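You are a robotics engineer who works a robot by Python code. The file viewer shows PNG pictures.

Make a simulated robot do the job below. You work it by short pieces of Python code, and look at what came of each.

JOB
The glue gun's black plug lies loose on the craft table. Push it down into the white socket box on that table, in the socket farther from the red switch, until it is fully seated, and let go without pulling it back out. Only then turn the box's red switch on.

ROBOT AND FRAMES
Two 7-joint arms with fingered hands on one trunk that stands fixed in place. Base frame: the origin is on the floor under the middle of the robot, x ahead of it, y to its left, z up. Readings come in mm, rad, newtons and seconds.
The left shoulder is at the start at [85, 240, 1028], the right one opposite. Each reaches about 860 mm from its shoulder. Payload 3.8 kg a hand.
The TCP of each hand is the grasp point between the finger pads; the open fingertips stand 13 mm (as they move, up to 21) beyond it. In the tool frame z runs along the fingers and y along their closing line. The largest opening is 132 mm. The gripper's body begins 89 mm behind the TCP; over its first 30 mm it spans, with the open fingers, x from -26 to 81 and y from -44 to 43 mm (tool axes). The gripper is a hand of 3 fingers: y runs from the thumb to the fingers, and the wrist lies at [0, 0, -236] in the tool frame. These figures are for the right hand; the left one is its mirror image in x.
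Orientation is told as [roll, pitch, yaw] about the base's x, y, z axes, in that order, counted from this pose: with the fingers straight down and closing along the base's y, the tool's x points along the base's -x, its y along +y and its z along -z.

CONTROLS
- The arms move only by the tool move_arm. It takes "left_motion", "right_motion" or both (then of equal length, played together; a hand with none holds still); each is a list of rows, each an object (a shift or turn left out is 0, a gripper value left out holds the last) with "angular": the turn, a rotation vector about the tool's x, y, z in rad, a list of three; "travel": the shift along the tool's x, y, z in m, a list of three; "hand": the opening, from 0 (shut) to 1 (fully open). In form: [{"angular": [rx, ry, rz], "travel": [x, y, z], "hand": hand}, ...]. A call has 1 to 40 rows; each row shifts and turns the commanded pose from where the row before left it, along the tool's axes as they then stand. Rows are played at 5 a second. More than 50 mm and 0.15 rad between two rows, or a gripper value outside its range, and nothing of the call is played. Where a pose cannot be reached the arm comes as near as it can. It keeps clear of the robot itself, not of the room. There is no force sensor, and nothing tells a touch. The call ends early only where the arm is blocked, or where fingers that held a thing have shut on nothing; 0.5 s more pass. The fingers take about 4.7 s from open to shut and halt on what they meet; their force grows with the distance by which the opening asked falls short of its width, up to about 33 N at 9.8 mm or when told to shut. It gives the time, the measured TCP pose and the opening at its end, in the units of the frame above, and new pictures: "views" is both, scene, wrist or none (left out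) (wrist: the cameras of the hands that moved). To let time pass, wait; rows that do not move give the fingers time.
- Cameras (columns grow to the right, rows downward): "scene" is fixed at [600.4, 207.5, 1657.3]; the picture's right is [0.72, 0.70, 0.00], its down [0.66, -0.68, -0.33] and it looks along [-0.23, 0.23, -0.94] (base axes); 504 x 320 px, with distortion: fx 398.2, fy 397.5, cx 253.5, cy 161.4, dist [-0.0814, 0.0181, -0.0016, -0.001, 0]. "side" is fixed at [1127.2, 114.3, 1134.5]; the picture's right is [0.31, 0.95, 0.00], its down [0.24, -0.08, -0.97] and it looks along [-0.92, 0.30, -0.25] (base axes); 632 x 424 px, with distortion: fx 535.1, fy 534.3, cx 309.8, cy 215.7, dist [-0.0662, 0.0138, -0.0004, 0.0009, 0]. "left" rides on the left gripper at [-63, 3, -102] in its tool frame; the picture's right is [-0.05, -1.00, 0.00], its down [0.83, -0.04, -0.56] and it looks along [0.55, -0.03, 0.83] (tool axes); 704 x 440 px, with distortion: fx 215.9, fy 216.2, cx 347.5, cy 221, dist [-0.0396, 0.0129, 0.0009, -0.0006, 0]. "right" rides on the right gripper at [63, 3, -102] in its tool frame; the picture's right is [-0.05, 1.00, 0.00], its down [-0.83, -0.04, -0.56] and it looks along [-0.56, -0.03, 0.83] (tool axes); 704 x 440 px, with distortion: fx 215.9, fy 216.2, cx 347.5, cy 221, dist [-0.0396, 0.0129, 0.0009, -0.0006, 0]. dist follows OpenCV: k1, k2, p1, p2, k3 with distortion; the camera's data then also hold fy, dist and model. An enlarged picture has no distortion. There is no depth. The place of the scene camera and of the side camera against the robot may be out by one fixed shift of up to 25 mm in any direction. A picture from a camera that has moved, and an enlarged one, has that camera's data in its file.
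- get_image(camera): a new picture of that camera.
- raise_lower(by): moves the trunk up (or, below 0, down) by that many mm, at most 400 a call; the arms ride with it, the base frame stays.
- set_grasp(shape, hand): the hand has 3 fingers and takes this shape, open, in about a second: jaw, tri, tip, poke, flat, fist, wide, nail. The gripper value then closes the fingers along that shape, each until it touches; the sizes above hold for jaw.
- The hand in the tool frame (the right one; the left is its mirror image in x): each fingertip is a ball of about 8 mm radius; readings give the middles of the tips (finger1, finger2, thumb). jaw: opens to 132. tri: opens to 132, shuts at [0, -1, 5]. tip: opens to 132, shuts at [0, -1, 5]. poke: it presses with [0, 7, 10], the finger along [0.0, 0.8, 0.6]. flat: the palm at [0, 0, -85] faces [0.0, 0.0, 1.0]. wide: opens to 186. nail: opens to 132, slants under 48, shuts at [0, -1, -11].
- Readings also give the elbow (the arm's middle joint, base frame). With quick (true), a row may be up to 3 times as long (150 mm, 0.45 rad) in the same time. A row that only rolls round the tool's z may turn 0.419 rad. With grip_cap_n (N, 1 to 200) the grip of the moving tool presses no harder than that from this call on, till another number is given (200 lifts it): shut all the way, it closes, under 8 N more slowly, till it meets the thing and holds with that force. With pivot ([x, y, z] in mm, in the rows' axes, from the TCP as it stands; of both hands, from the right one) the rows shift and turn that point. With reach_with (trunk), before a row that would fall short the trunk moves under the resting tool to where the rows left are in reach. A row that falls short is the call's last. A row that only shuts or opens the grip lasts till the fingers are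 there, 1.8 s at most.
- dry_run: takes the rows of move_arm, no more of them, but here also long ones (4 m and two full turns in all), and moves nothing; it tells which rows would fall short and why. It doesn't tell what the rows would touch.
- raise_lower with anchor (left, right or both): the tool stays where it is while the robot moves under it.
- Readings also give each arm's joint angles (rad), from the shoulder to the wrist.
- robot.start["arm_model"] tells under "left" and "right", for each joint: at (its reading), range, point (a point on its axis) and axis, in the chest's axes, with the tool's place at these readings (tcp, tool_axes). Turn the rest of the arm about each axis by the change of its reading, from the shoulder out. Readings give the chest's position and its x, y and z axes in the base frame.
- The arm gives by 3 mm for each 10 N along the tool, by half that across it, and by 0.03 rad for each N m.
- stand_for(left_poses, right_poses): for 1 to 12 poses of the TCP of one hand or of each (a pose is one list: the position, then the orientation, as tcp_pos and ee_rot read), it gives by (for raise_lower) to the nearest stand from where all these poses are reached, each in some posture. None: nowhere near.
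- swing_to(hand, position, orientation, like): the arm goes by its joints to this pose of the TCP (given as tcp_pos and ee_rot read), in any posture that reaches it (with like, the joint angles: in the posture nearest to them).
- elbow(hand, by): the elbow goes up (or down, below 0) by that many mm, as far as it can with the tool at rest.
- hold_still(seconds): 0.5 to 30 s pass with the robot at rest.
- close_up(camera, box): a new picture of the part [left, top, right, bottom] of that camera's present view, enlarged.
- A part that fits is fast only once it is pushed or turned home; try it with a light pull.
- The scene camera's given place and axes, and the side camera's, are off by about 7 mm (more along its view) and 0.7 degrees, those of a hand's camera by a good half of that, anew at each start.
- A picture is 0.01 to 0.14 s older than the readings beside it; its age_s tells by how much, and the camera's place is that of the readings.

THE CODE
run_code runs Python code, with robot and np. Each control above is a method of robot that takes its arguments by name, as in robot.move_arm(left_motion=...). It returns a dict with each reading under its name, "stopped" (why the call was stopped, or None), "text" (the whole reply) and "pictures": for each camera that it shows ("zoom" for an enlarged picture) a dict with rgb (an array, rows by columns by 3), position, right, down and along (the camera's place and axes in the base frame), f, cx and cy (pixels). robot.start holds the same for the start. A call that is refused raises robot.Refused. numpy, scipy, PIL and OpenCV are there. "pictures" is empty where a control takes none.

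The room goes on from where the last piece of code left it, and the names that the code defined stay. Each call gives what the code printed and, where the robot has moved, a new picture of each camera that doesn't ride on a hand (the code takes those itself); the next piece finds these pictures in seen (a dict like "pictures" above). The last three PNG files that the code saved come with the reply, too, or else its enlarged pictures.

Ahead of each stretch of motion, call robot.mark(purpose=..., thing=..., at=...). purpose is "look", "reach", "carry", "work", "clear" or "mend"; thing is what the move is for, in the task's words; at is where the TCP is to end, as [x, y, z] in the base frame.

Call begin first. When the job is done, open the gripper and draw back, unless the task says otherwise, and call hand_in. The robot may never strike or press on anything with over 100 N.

Request:
begin()

```text
The code runs in /workdir/runs/start0.
clock: 0.0
left_tcp_pos: [380.7, 495.5, 1051.6]
left_ee_rot: [-0.001, 0.0, 0.001]
left_gripper_width: 131.7
left_shape: jaw
left_fingertips: [[-12.0, 74.6, 4.8], [11.6, 72.9, 4.7], [0.0, -75.2, 4.0]]
left_joint angles: [0.984, 2.363, -0.389, 1.625, -0.866, 1.674, -1.527]
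left_elbow: [85.7, 487.4, 1239.3]
right_tcp_pos: [430.9, 85.9, 1083.4]
right_ee_rot: [0.0, 0.0, 0.001]
right_gripper_width: 131.7
right_shape: jaw
right_fingertips: [[12.1, 73.4, 4.8], [-12.3, 74.5, 5.0], [0.0, -75.1, 3.7]]
right_joint angles: [2.477, 0.452, -0.99, 1.272, 1.869, -2.011, -0.068]
right_elbow: [385.1, -176.0, 1185.2]
trunk travel left (down, up): [-340.0, 142.0]
chest position: [48.1, -0.1, 1039.0]
chest axes: [[0.8672, 0.0003, -0.4979], [-0.0004, 1.0, 0.0], [0.4979, 0.0002, 0.8672]]
at 0 s; pictures: scene, side
```

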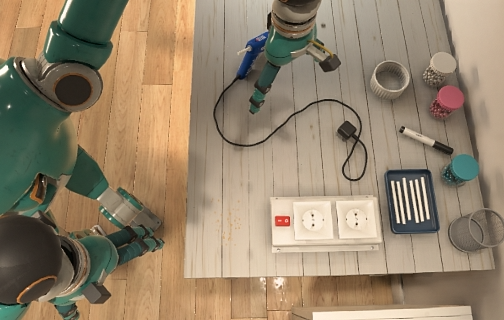

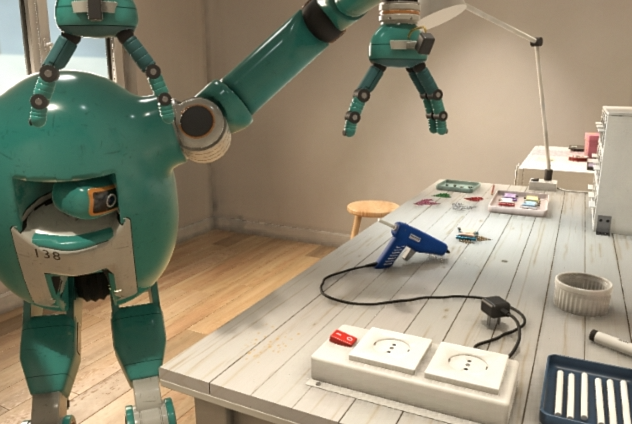

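```python
from PIL import Image
import cv2, json
print(robot.start.keys())
print(robot.start['arm_model'])
def save(p,name,s=1):
    im=Image.fromarray(np.asarray(p['rgb']).astype(np.uint8))
    if s!=1: im=im.resize((int(im.width*s),int(im.height*s)),Image.LANCZOS)
    im.save(name)
def info(p): return {k:(v if k!='rgb' else np.shape(v)) for k,v in p.items()}
z1=robot.close_up(camera='scene',box=[305,105,389,160])['pictures']['zoom']; save(z1,'a.png'); print(info(z1))
z2=robot.close_up(camera='side',box=[445,275,550,345])['pictures']['zoom']; save(z2,'b.png'); print(info(z2))
z3=robot.close_up(camera='scene',box=[262,182,392,264])['pictures']['zoom']; save(z3,'c.png'); print(info(z3))
```

```text
dict_keys(['stopped', 'text', 'clock', 'left_tcp_pos', 'left_ee_rot', 'left_gripper_width', 'left_shape', 'left_fingertips', 'left_joint angles', 'left_elbow', 'right_tcp_pos', 'right_ee_rot', 'right_gripper_width', 'right_shape', 'right_fingertips', 'right_joint angles', 'right_elbow', 'trunk travel left (down, up)', 'chest position', 'chest axes', 'pictures', 'arm_model'])
{'left': {'at': [0.98419, 2.36283, -0.38938, 1.6242, -0.86551, 1.6736, -1.52751], 'range': [[-1.15192, 2.96706], [-0.40143, 2.56563], [-2.56563, 2.56563], [0.03491, 2.51327], [-2.86234, 2.86234], [-2.00713, 2.00713], [-3.00197, 3.00197]], 'point': [[20.0, 173.9, 0.0], [37.0, 240.2, 8.7], [-1.1, 314.2, 58.1], [-66.4, 486.7, 191.3], [0.4, 505.3, 263.0], [164.4, 496.6, 381.2], [191.8, 496.6, 333.5]], 'axis': [[0.0, -0.9553, -0.2955], [0.5536, -0.2461, 0.7956], [0.3934, -0.7648, -0.5103], [0.469, 0.6443, -0.6041], [-0.8106, 0.0426, -0.584], [0.0371, 0.9991, 0.0213], [-0.4981, 0.0, 0.8671]], 'slides': [False, False, False, False, False, False, False], 'tcp': [282.1, 496.6, 176.2], 'tool_axes': [[-0.8671, -0.0005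, -0.4981], [-0.0004, 1.0, -0.0003], [0.4981, 0.0, -0.8671]]}, 'right': {'at': [2.4768, 0.45187, -0.98908, 1.27182, 1.86855, -2.0101, -0.06807], 'range': [[-1.15192, 2.96706], [-0.40143, 2.56563], [-2.56563, 2.56563], [0.03491, 2.51327], [-2.86234, 2.86234], [-2.00713, 2.00713], [-3.00197, 3.00197]], 'point': [[20.0, -173.9, 0.0], [32.6, -232.1, 34.8], [91.6, -223.9, 111.0], [218.7, -177.4, 294.0], [223.9, -97.0, 352.8], [191.7, 85.7, 433.5], [219.1, 85.7, 385.8]], 'axis': [[0.0, -0.9553, 0.2955], [0.787, -0.1823, -0.5894], [0.6098, 0.0854, 0.7879], [-0.7089, -0.3858, 0.5905], [-0.1591, 0.903, 0.399], [0.8649, -0.0674, 0.4975], [0.4986, 0.0, -0.8668]], 'slides': [False, False, False, False, False, False, False], 'tcp': [309.5, 85.7, 228.6], 'tool_axes': [[-0.8668, -0.0005, -0.4986], [-0.0004, 1.0, -0.0003], [0.4986, 0.0, -0.8668]]}}
{'position': array([ 600.4,  207.5, 1657.3]), 'right': array([0.7156, 0.6985, 0.    ]), 'down': array([ 0.66  , -0.6761, -0.3274]), 'along': array([-0.2287,  0.2343, -0.9449]), 'f': 2280.3, 'cx': -288.5, 'cy': 326.6, 'age_s': 0.08, 'rgb': (319, 504, 3)}
{'position': array([1127.2,  114.3, 1134.5]), 'right': array([0.3131, 0.9497, 0.    ]), 'down': array([ 0.238 , -0.0785, -0.9681]), 'along': array([-0.9194,  0.3031, -0.2506]), 'f': 3126.4, 'cx': -793.7, 'cy': -348.3, 'age_s': 0.115, 'rgb': (421, 632, 3)}
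{'position': array([ 600.4,  207.5, 1657.3]), 'right': array([0.7156, 0.6985, 0.    ]), 'down': array([ 0.66  , -0.6761, -0.3274]), 'along': array([-0.2287,  0.2343, -0.9449]), 'f': 1513.3, 'cx': -32.0, 'cy': -78.7, 'age_s': 0.08, 'rgb': (319, 504, 3)}
at 0 s; pictures: a.png, b.png, c.png
```

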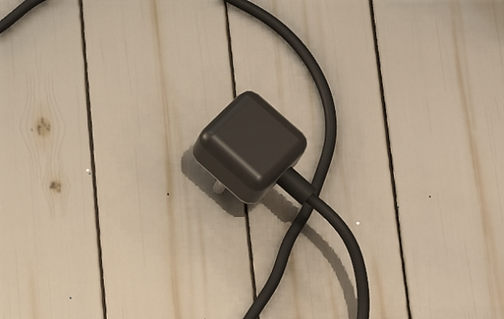

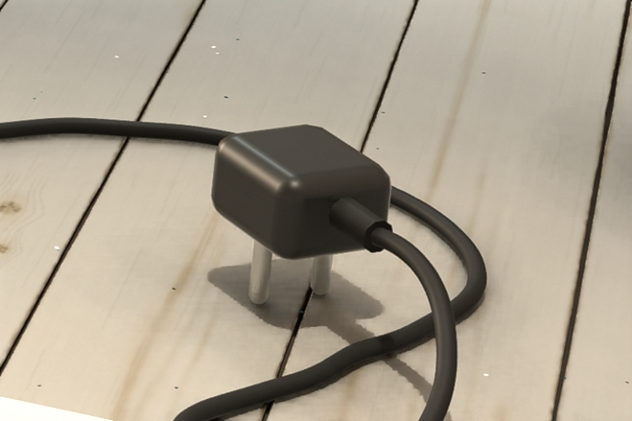

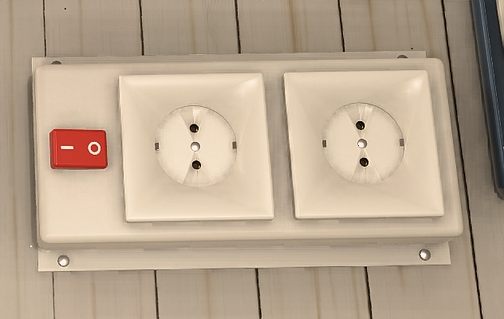

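```python
z4=robot.close_up(camera='side',box=[300,300,530,424])['pictures']['zoom']; save(z4,'a.png',2); print(info(z4))
L0=robot.get_image(camera='left')['pictures']['left']; save(L0,'b.png',2); print(info(L0))
S0=robot.start['pictures']['scene']; save(S0,'c.png',3)
```

```text
{'position': array([1127.2,  114.3, 1134.5]), 'right': array([0.3131, 0.9497, 0.    ]), 'down': array([ 0.238 , -0.0785, -0.9681]), 'along': array([-0.9194,  0.3031, -0.2506]), 'f': 1441.6, 'cx': 26.9, 'cy': -182.2, 'age_s': 0.115, 'rgb': (421, 632, 3)}
{'position': array([ 443.4,  500.6, 1153.6]), 'right': array([ 5.230e-02, -9.986e-01,  1.000e-04]), 'down': array([-0.8315, -0.0435,  0.5539]), 'along': array([-0.5531, -0.0291, -0.8326]), 'f': 215.9, 'cx': 347.5, 'cy': 221.0, 'fy': 216.2, 'dist': array([-0.0396,  0.0129,  0.0009, -0.0006,  0.    ]), 'model': 'radial', 'age_s': 0.041, 'rgb': (440, 704, 3)}
at 0 s; pictures: a.png, b.png, c.png
```

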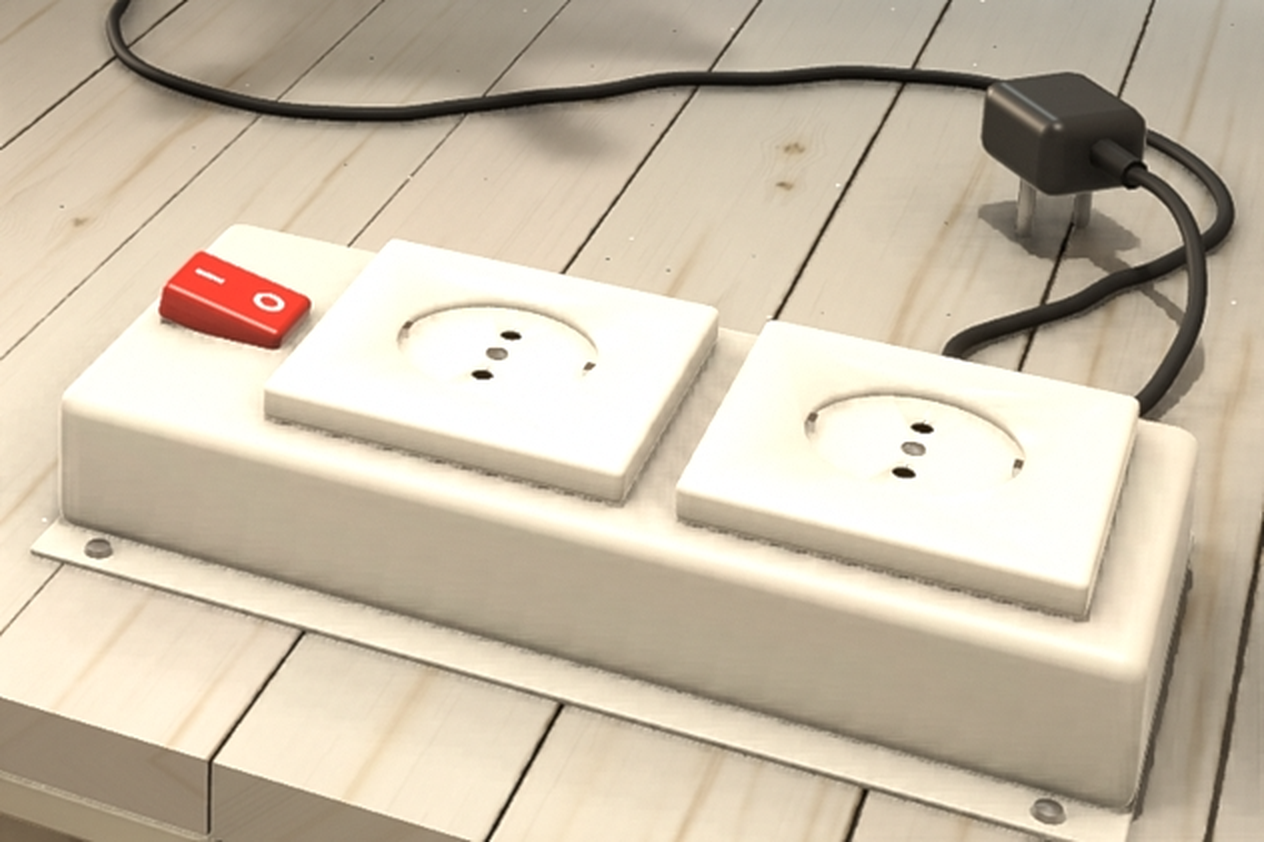

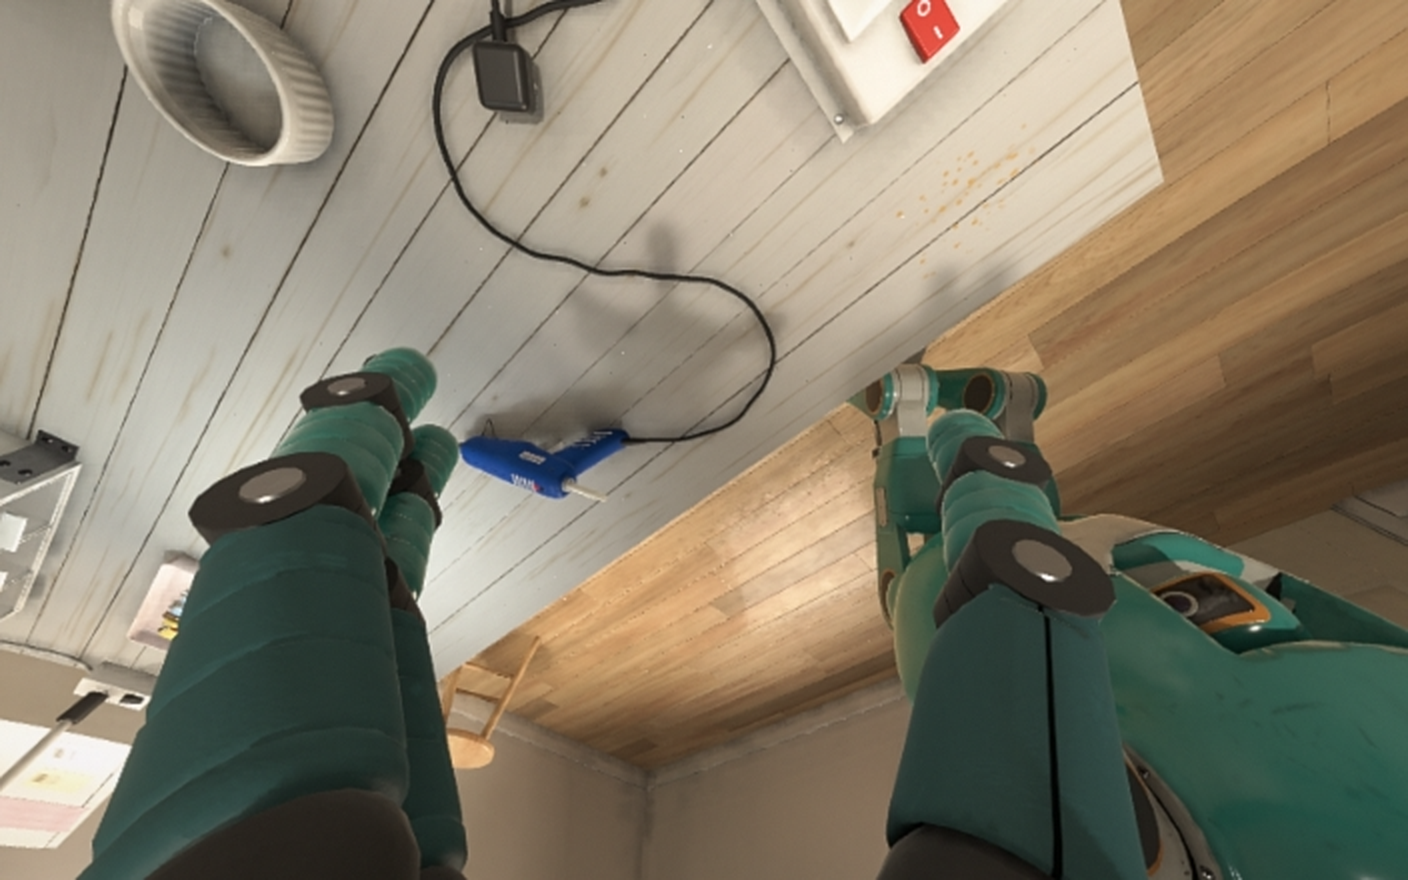

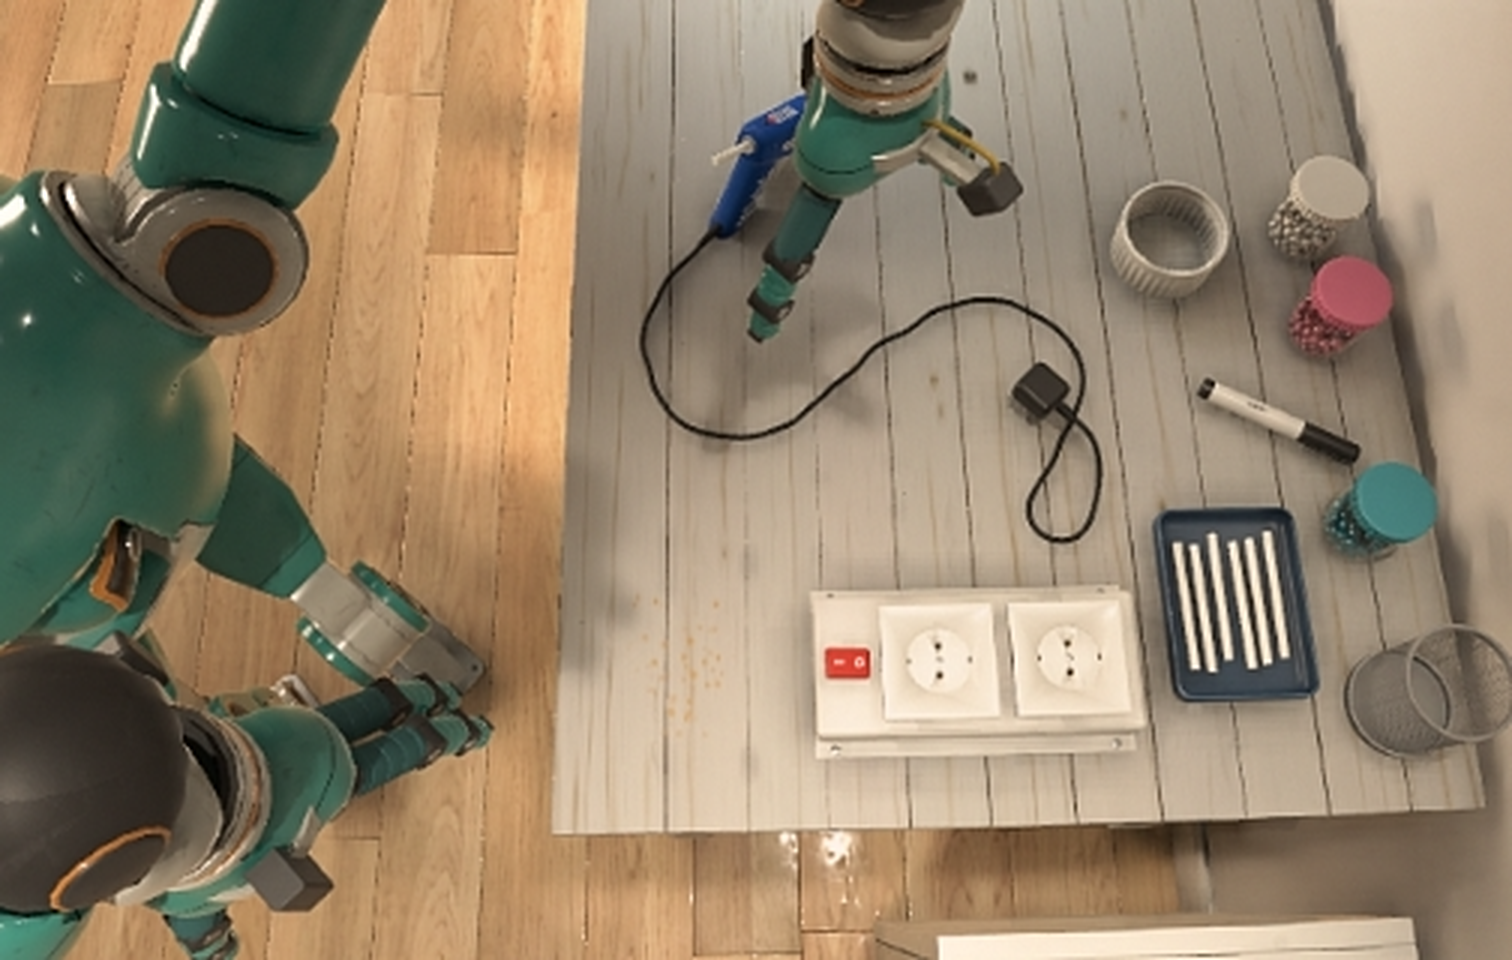

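```python
from scipy.spatial.transform import Rotation as Rot
from scipy.optimize import least_squares
np.set_printoptions(precision=4,suppress=True,linewidth=160)
def camR(p):
    R=np.stack([p['right'],p['down'],p['along']],1).astype(float)
    u,s,vt=np.linalg.svd(R); return u@vt
def camK(p): return np.array([[p['f'],0,p['cx']],[0,p.get('fy',p['f']),p['cy']],[0,0,1.]])
def norm_xy(p,uv):
    d=p.get('dist',None)
    return cv2.undistortPoints(np.array(uv,float).reshape(-1,1,2),camK(p),None if d is None else np.array(d,float)).reshape(-1,2)
def ray(p,uv):
    xy=norm_xy(p,uv)[0]; d=camR(p)@np.array([xy[0],xy[1],1]); return np.array(p['position'],float),d/np.linalg.norm(d)
def proj(p,X):
    X=np.atleast_2d(np.array(X,float)); Xc=(X-p['position'])@camR(p)
    d=p.get('dist',None)
    uv,_=cv2.projectPoints(Xc,np.zeros(3),np.zeros(3),camK(p),np.zeros(5) if d is None else np.array(d,float))
    return uv.reshape(-1,2)
def tri(*rays):
    A=np.zeros((3,3));b=np.zeros(3)
    for o,d in rays:
        M=np.eye(3)-np.outer(d,d);A+=M;b+=M@o
    X=np.linalg.solve(A,b)
    return X,[round(float(np.linalg.norm(np.cross(X-o,d))),2) for o,d in rays]
def onz(p,uv,z):
    o,d=ray(p,uv); return o+d*(z-o[2])/d[2]
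h=lambda u,v,s=2:((u+.5)/s-.5,(v+.5)/s-.5)
pts={'far_h1':((360,125),h(922,428)),'far_h2':((363.5,162),h(903,472)),'far_s':((361.5,143.5),h(913,449)),
'near_h1':((194,128),h(511,335)),'near_h2':((196,165),h(482,374.5)),'sw_I':((67,147),h(209,275)),'sw_O':((94,148.5),h(268,302)),
'screw1':((63,261),h(98,547)),'screw2':((424,255),h(1046,809))}
for k,(a,b) in pts.items(): print(k,*tri(ray(z3,a),ray(z4,b)))
print('knot1',*tri(ray(z1,(43,126)),ray(z2,(10,207)),ray(L0,h(585,203))))
print('knot1',*tri(ray(z1,(43,126)),ray(z2,(10,207))))
print('knot2',*tri(ray(z1,(55,186)),ray(z4,h(785,186)),ray(L0,h(603,172))))
print('plugtop',*tri(ray(z1,(252,136)),ray(z2,(302,152))))
print('pin',*tri(ray(z1,(217,190)),ray(z2,(258,299))))
print('sw_O',*tri(ray(z3,(94,148.5)),ray(z4,h(268,302)),ray(L0,h(924,7))))
```

```text
far_h1 [638.0098 484.1937 801.9779] [3.92, 3.92]
far_h2 [652.9488 469.0939 802.1806] [3.92, 3.92]
far_s [645.4567 476.5915 802.2157] [3.79, 3.79]
near_h1 [571.5663 416.1925 802.4893] [4.19, 4.19]
near_h2 [586.4483 401.1468 802.4646] [4.16, 4.16]
sw_I [527.6717 356.5642 806.3122] [4.49, 4.49]
sw_O [538.9259 367.4382 802.8341] [4.33, 4.33]
screw1 [567.9786 314.0237 763.5254] [4.51, 4.51]
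screw2 [715.0259 463.852  762.5919] [4.01, 4.01]
knot1 [414.7261 592.1092 756.6635] [7.24, 0.75, 6.64]
knot1 [420.1018 591.5395 759.6508] [3.39, 3.39]
knot2 [436.8788 575.3485 756.1259] [7.05, 1.39, 5.87]
plugtop [492.5559 630.493  801.2215] [2.89, 2.89]
pin [492.8752 620.8709 760.5821] [3.09, 3.09]
sw_O [534.1256 368.1941 799.1945] [7.14, 3.1, 4.75]
at 0 s; pictures: none, as the robot has not moved
```

```python
R0=np.diag([-1.,1,-1])
def toolR(rpy): return Rot.from_euler('xyz',rpy).as_matrix()@R0
def rpy_of(R): return Rot.from_matrix(R@R0.T).as_euler('xyz')
st=robot.start
D0=st['pictures']['side']
tipsW={}
for s in ['left','right']:
    R=toolR(st[s+'_ee_rot']); tipsW[s]=np.array(st[s+'_tcp_pos'])+np.array(st[s+'_fingertips'])@R.T
    print(s,tipsW[s],proj(S0,tipsW[s]),proj(D0,tipsW[s]))
print(robot.stand_for(left_poses=[[490,630,790,0,0,0],[645,477,815,0,0,0.8],[645,477,860,0,0,0.8],[527,357,815,0,0,0.8]])['text'])
z5=robot.close_up(camera='side',box=[335,70,455,150])['pictures']['zoom']; save(z5,'a.png',2)
z6=robot.close_up(camera='side',box=[20,50,185,160])['pictures']['zoom']; save(z6,'b.png',2)
Rr0=robot.get_image(camera='right')['pictures']['right']; save(Rr0,'c.png',2)
```

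```text
left [[ 392.6254  570.1071 1046.7254]
 [ 369.0271  568.3836 1046.8271]
 [ 380.7752  420.2961 1047.6752]] [[311.7996  59.8007]
 [301.3739  52.521 ]
 [248.4776 108.9741]] [[439.159  135.7286]
 [430.4026 134.2066]
 [347.7787 137.3402]]
right [[ 418.7266  159.2879 1078.6   ]
 [ 443.1255  160.4123 1078.4   ]
 [ 430.9751   10.8    1079.7   ]] [[141.5061 231.0793]
 [153.0715 242.3408]
 [ 67.5796 311.9287]] [[169.6701 123.436 ]
 [171.9785 125.0974]
 [ 43.1085 127.5879]]
by: None
at 0 s; pictures: scene, side, a.png, b.png, c.png
```

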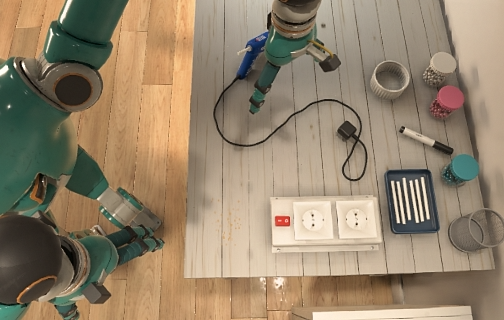

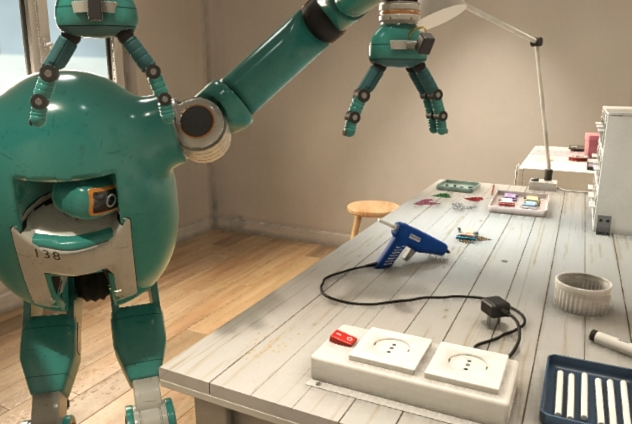

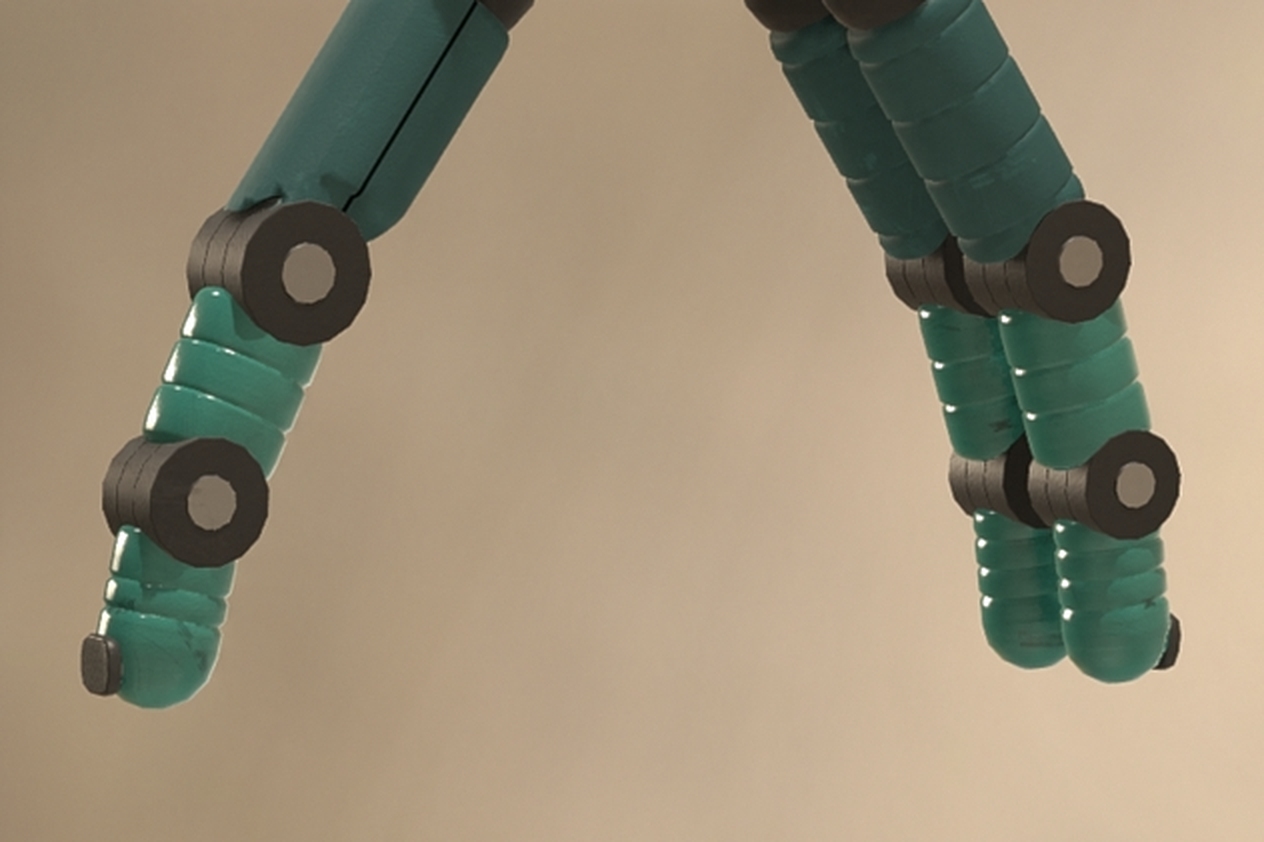

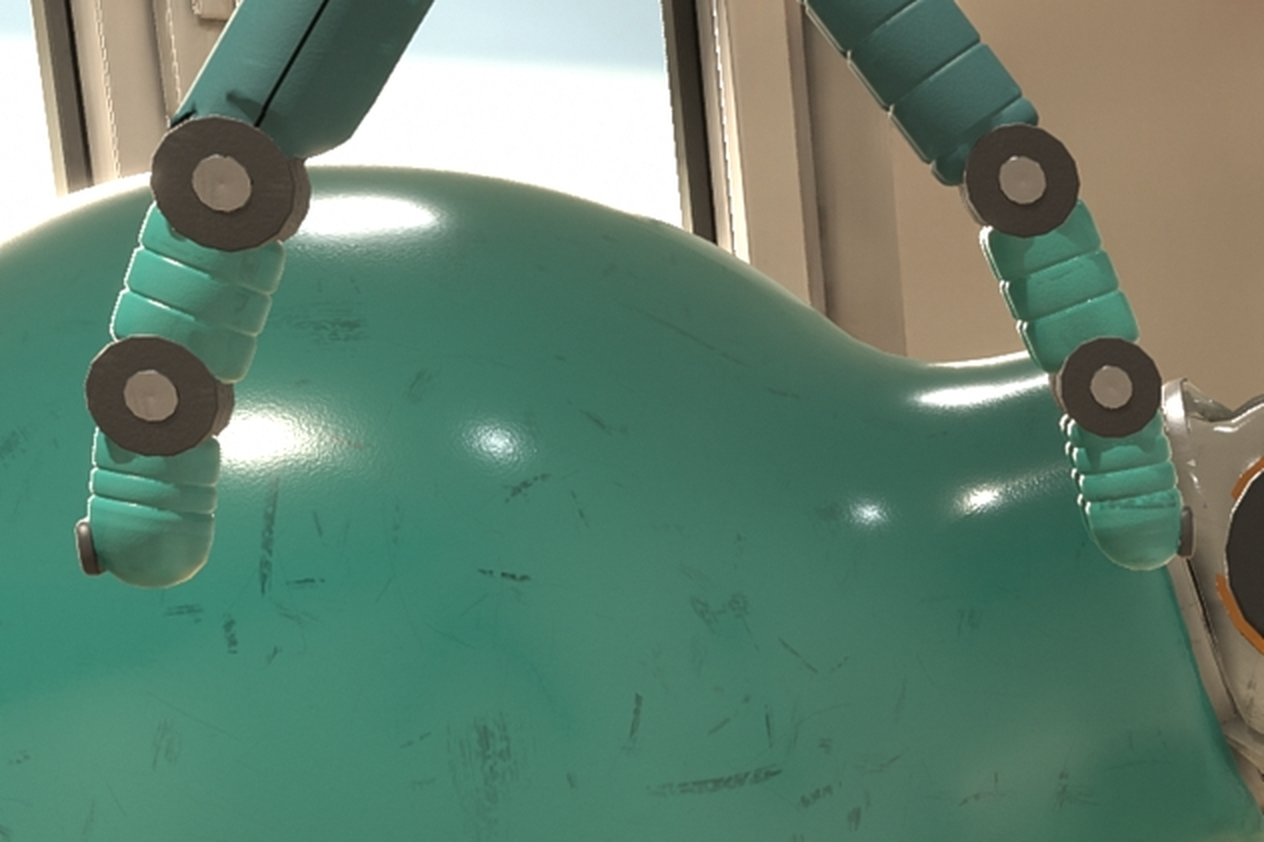

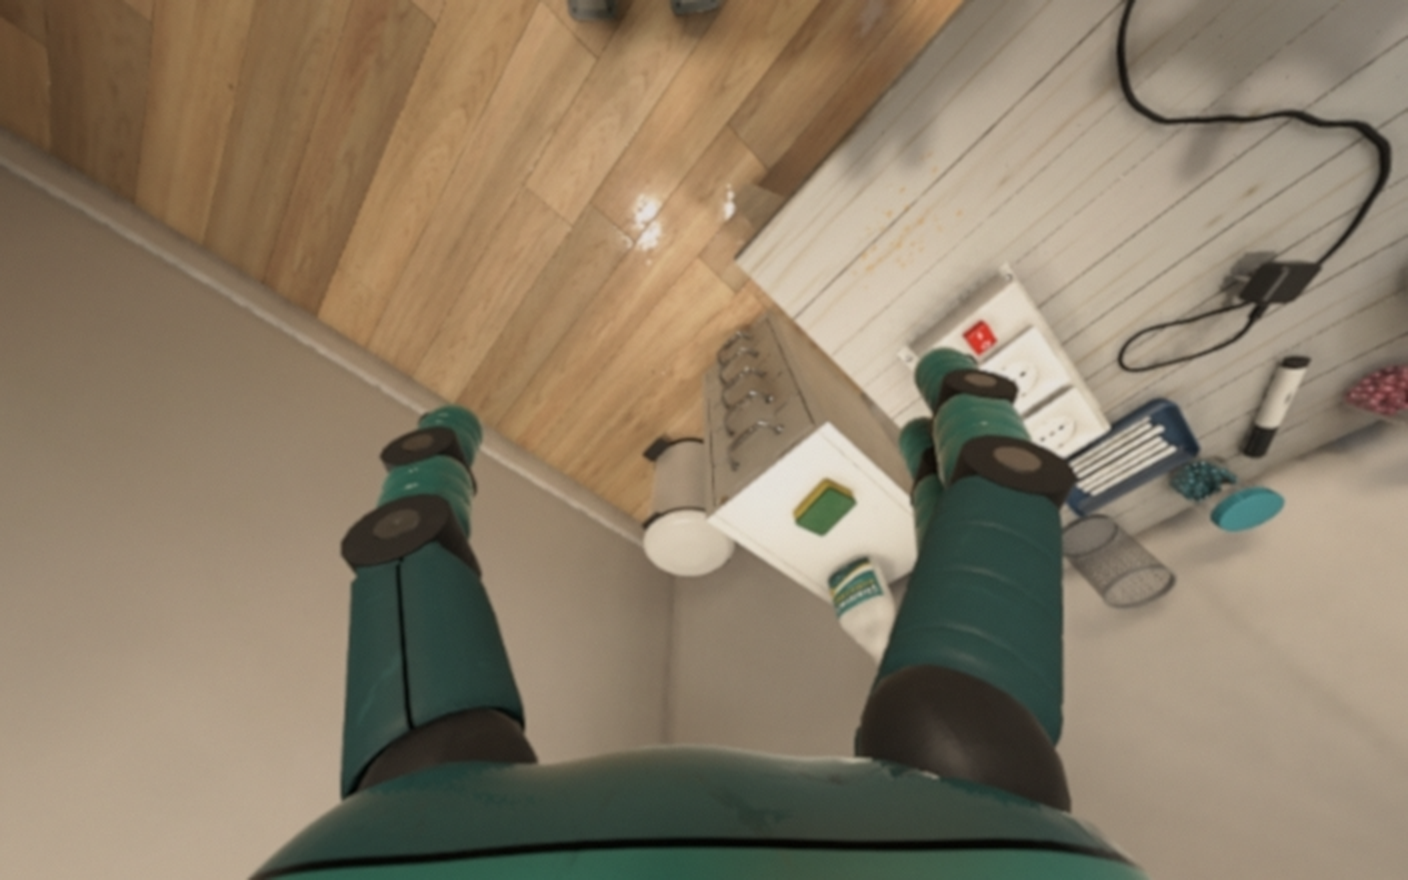

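```python
for P in [[490,630,790,0,0,0],[645,477,815,0,0,0.8],[635,477,815,0,0,0.8],[625,477,815,0,0,0.8],[615,477,815,0,0,0.8],[645,477,815,0,-0.1,0.8],[645,477,815,0,-0.2,0.8],[645,477,815,0,-0.3,0.8],[645,477,815,0,-0.4,0.8],[527,357,815,0,0,0.8]]:
    print(P,robot.stand_for(left_poses=[P])['text'])
z7=robot.close_up(camera='scene',box=[225,65,309,120])['pictures']['zoom']; save(z7,'a.png',2)
z8=robot.close_up(camera='scene',box=[95,210,179,265])['pictures']['zoom']; save(z8,'b.png',2)
z9=robot.close_up(camera='left',box=[200,0,520,200])['pictures']['zoom']; save(z9,'c.png',2)
```

```text
[490, 630, 790, 0, 0, 0] by: 0.0
[645, 477, 815, 0, 0, 0.8] by: None
[635, 477, 815, 0, 0, 0.8] by: None
[625, 477, 815, 0, 0, 0.8] by: 0.0
[615, 477, 815, 0, 0, 0.8] by: 0.0
[645, 477, 815, 0, -0.1, 0.8] by: 0.0
[645, 477, 815, 0, -0.2, 0.8] by: 0.0
[645, 477, 815, 0, -0.3, 0.8] by: 0.0
[645, 477, 815, 0, -0.4, 0.8] by: 0.0
[527, 357, 815, 0, 0, 0.8] by: 0.0
at 0 s; pictures: scene, side, a.png, b.png, c.png
```

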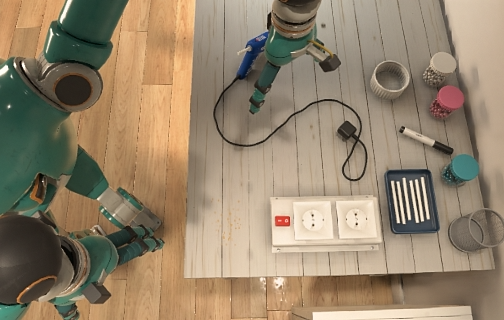

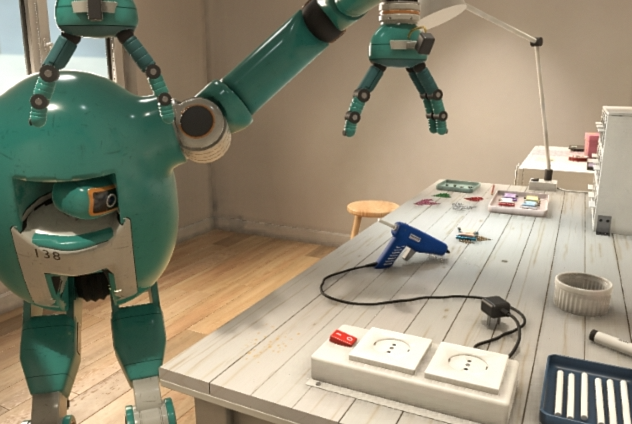

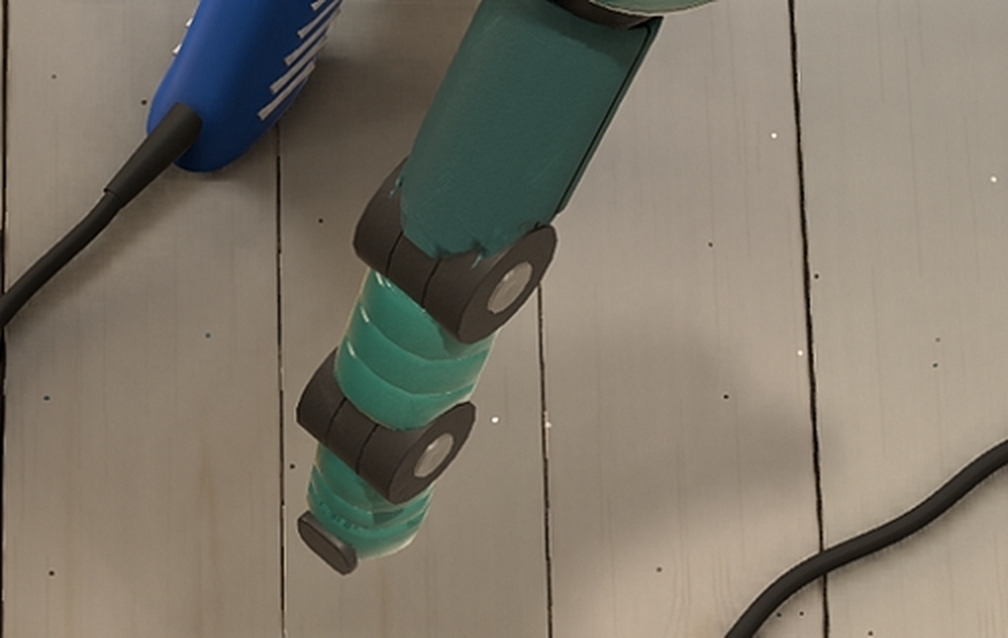

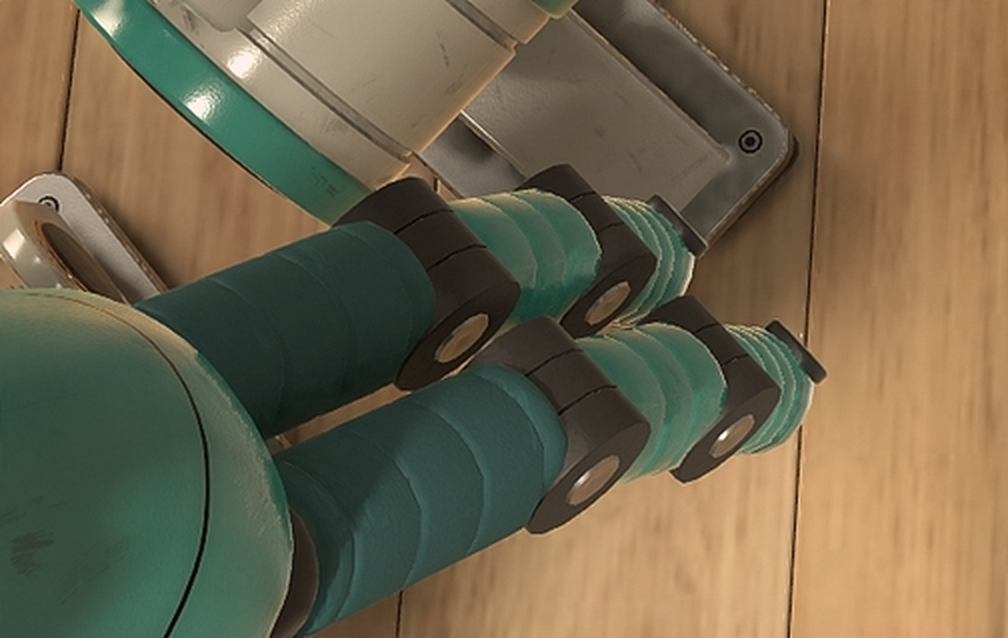

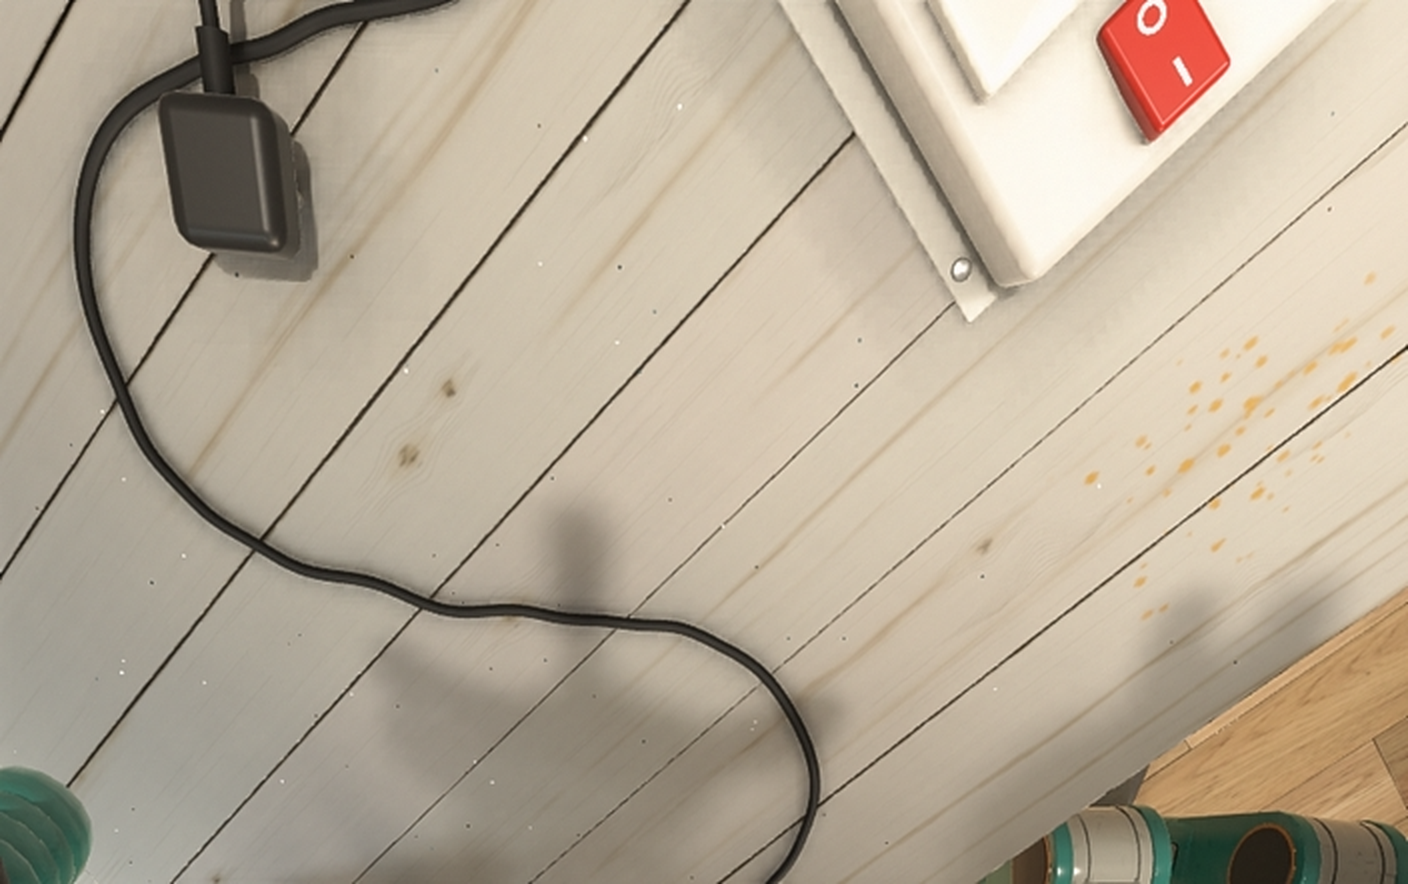

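```python
z10=robot.close_up(camera='left',box=[90,160,260,270])['pictures']['zoom']; save(z10,'a.png',2)
z11=robot.close_up(camera='left',box=[420,190,590,300])['pictures']['zoom']; save(z11,'b.png',2)
z12=robot.close_up(camera='right',box=[400,70,680,245])['pictures']['zoom']; save(z12,'c.png',2)
for z in (z10,z11): print((proj(z,tipsW['left'])+.5)*2-.5)
```

```text
[[1026.5095  199.5227]
 [1140.3192  489.4313]
 [3119.2614  450.8575]]
[[-1608.7579   -40.6081]
 [-1495.2856   248.441 ]
 [  477.7893   209.9815]]
at 0 s; pictures: a.png, b.png, c.png
```

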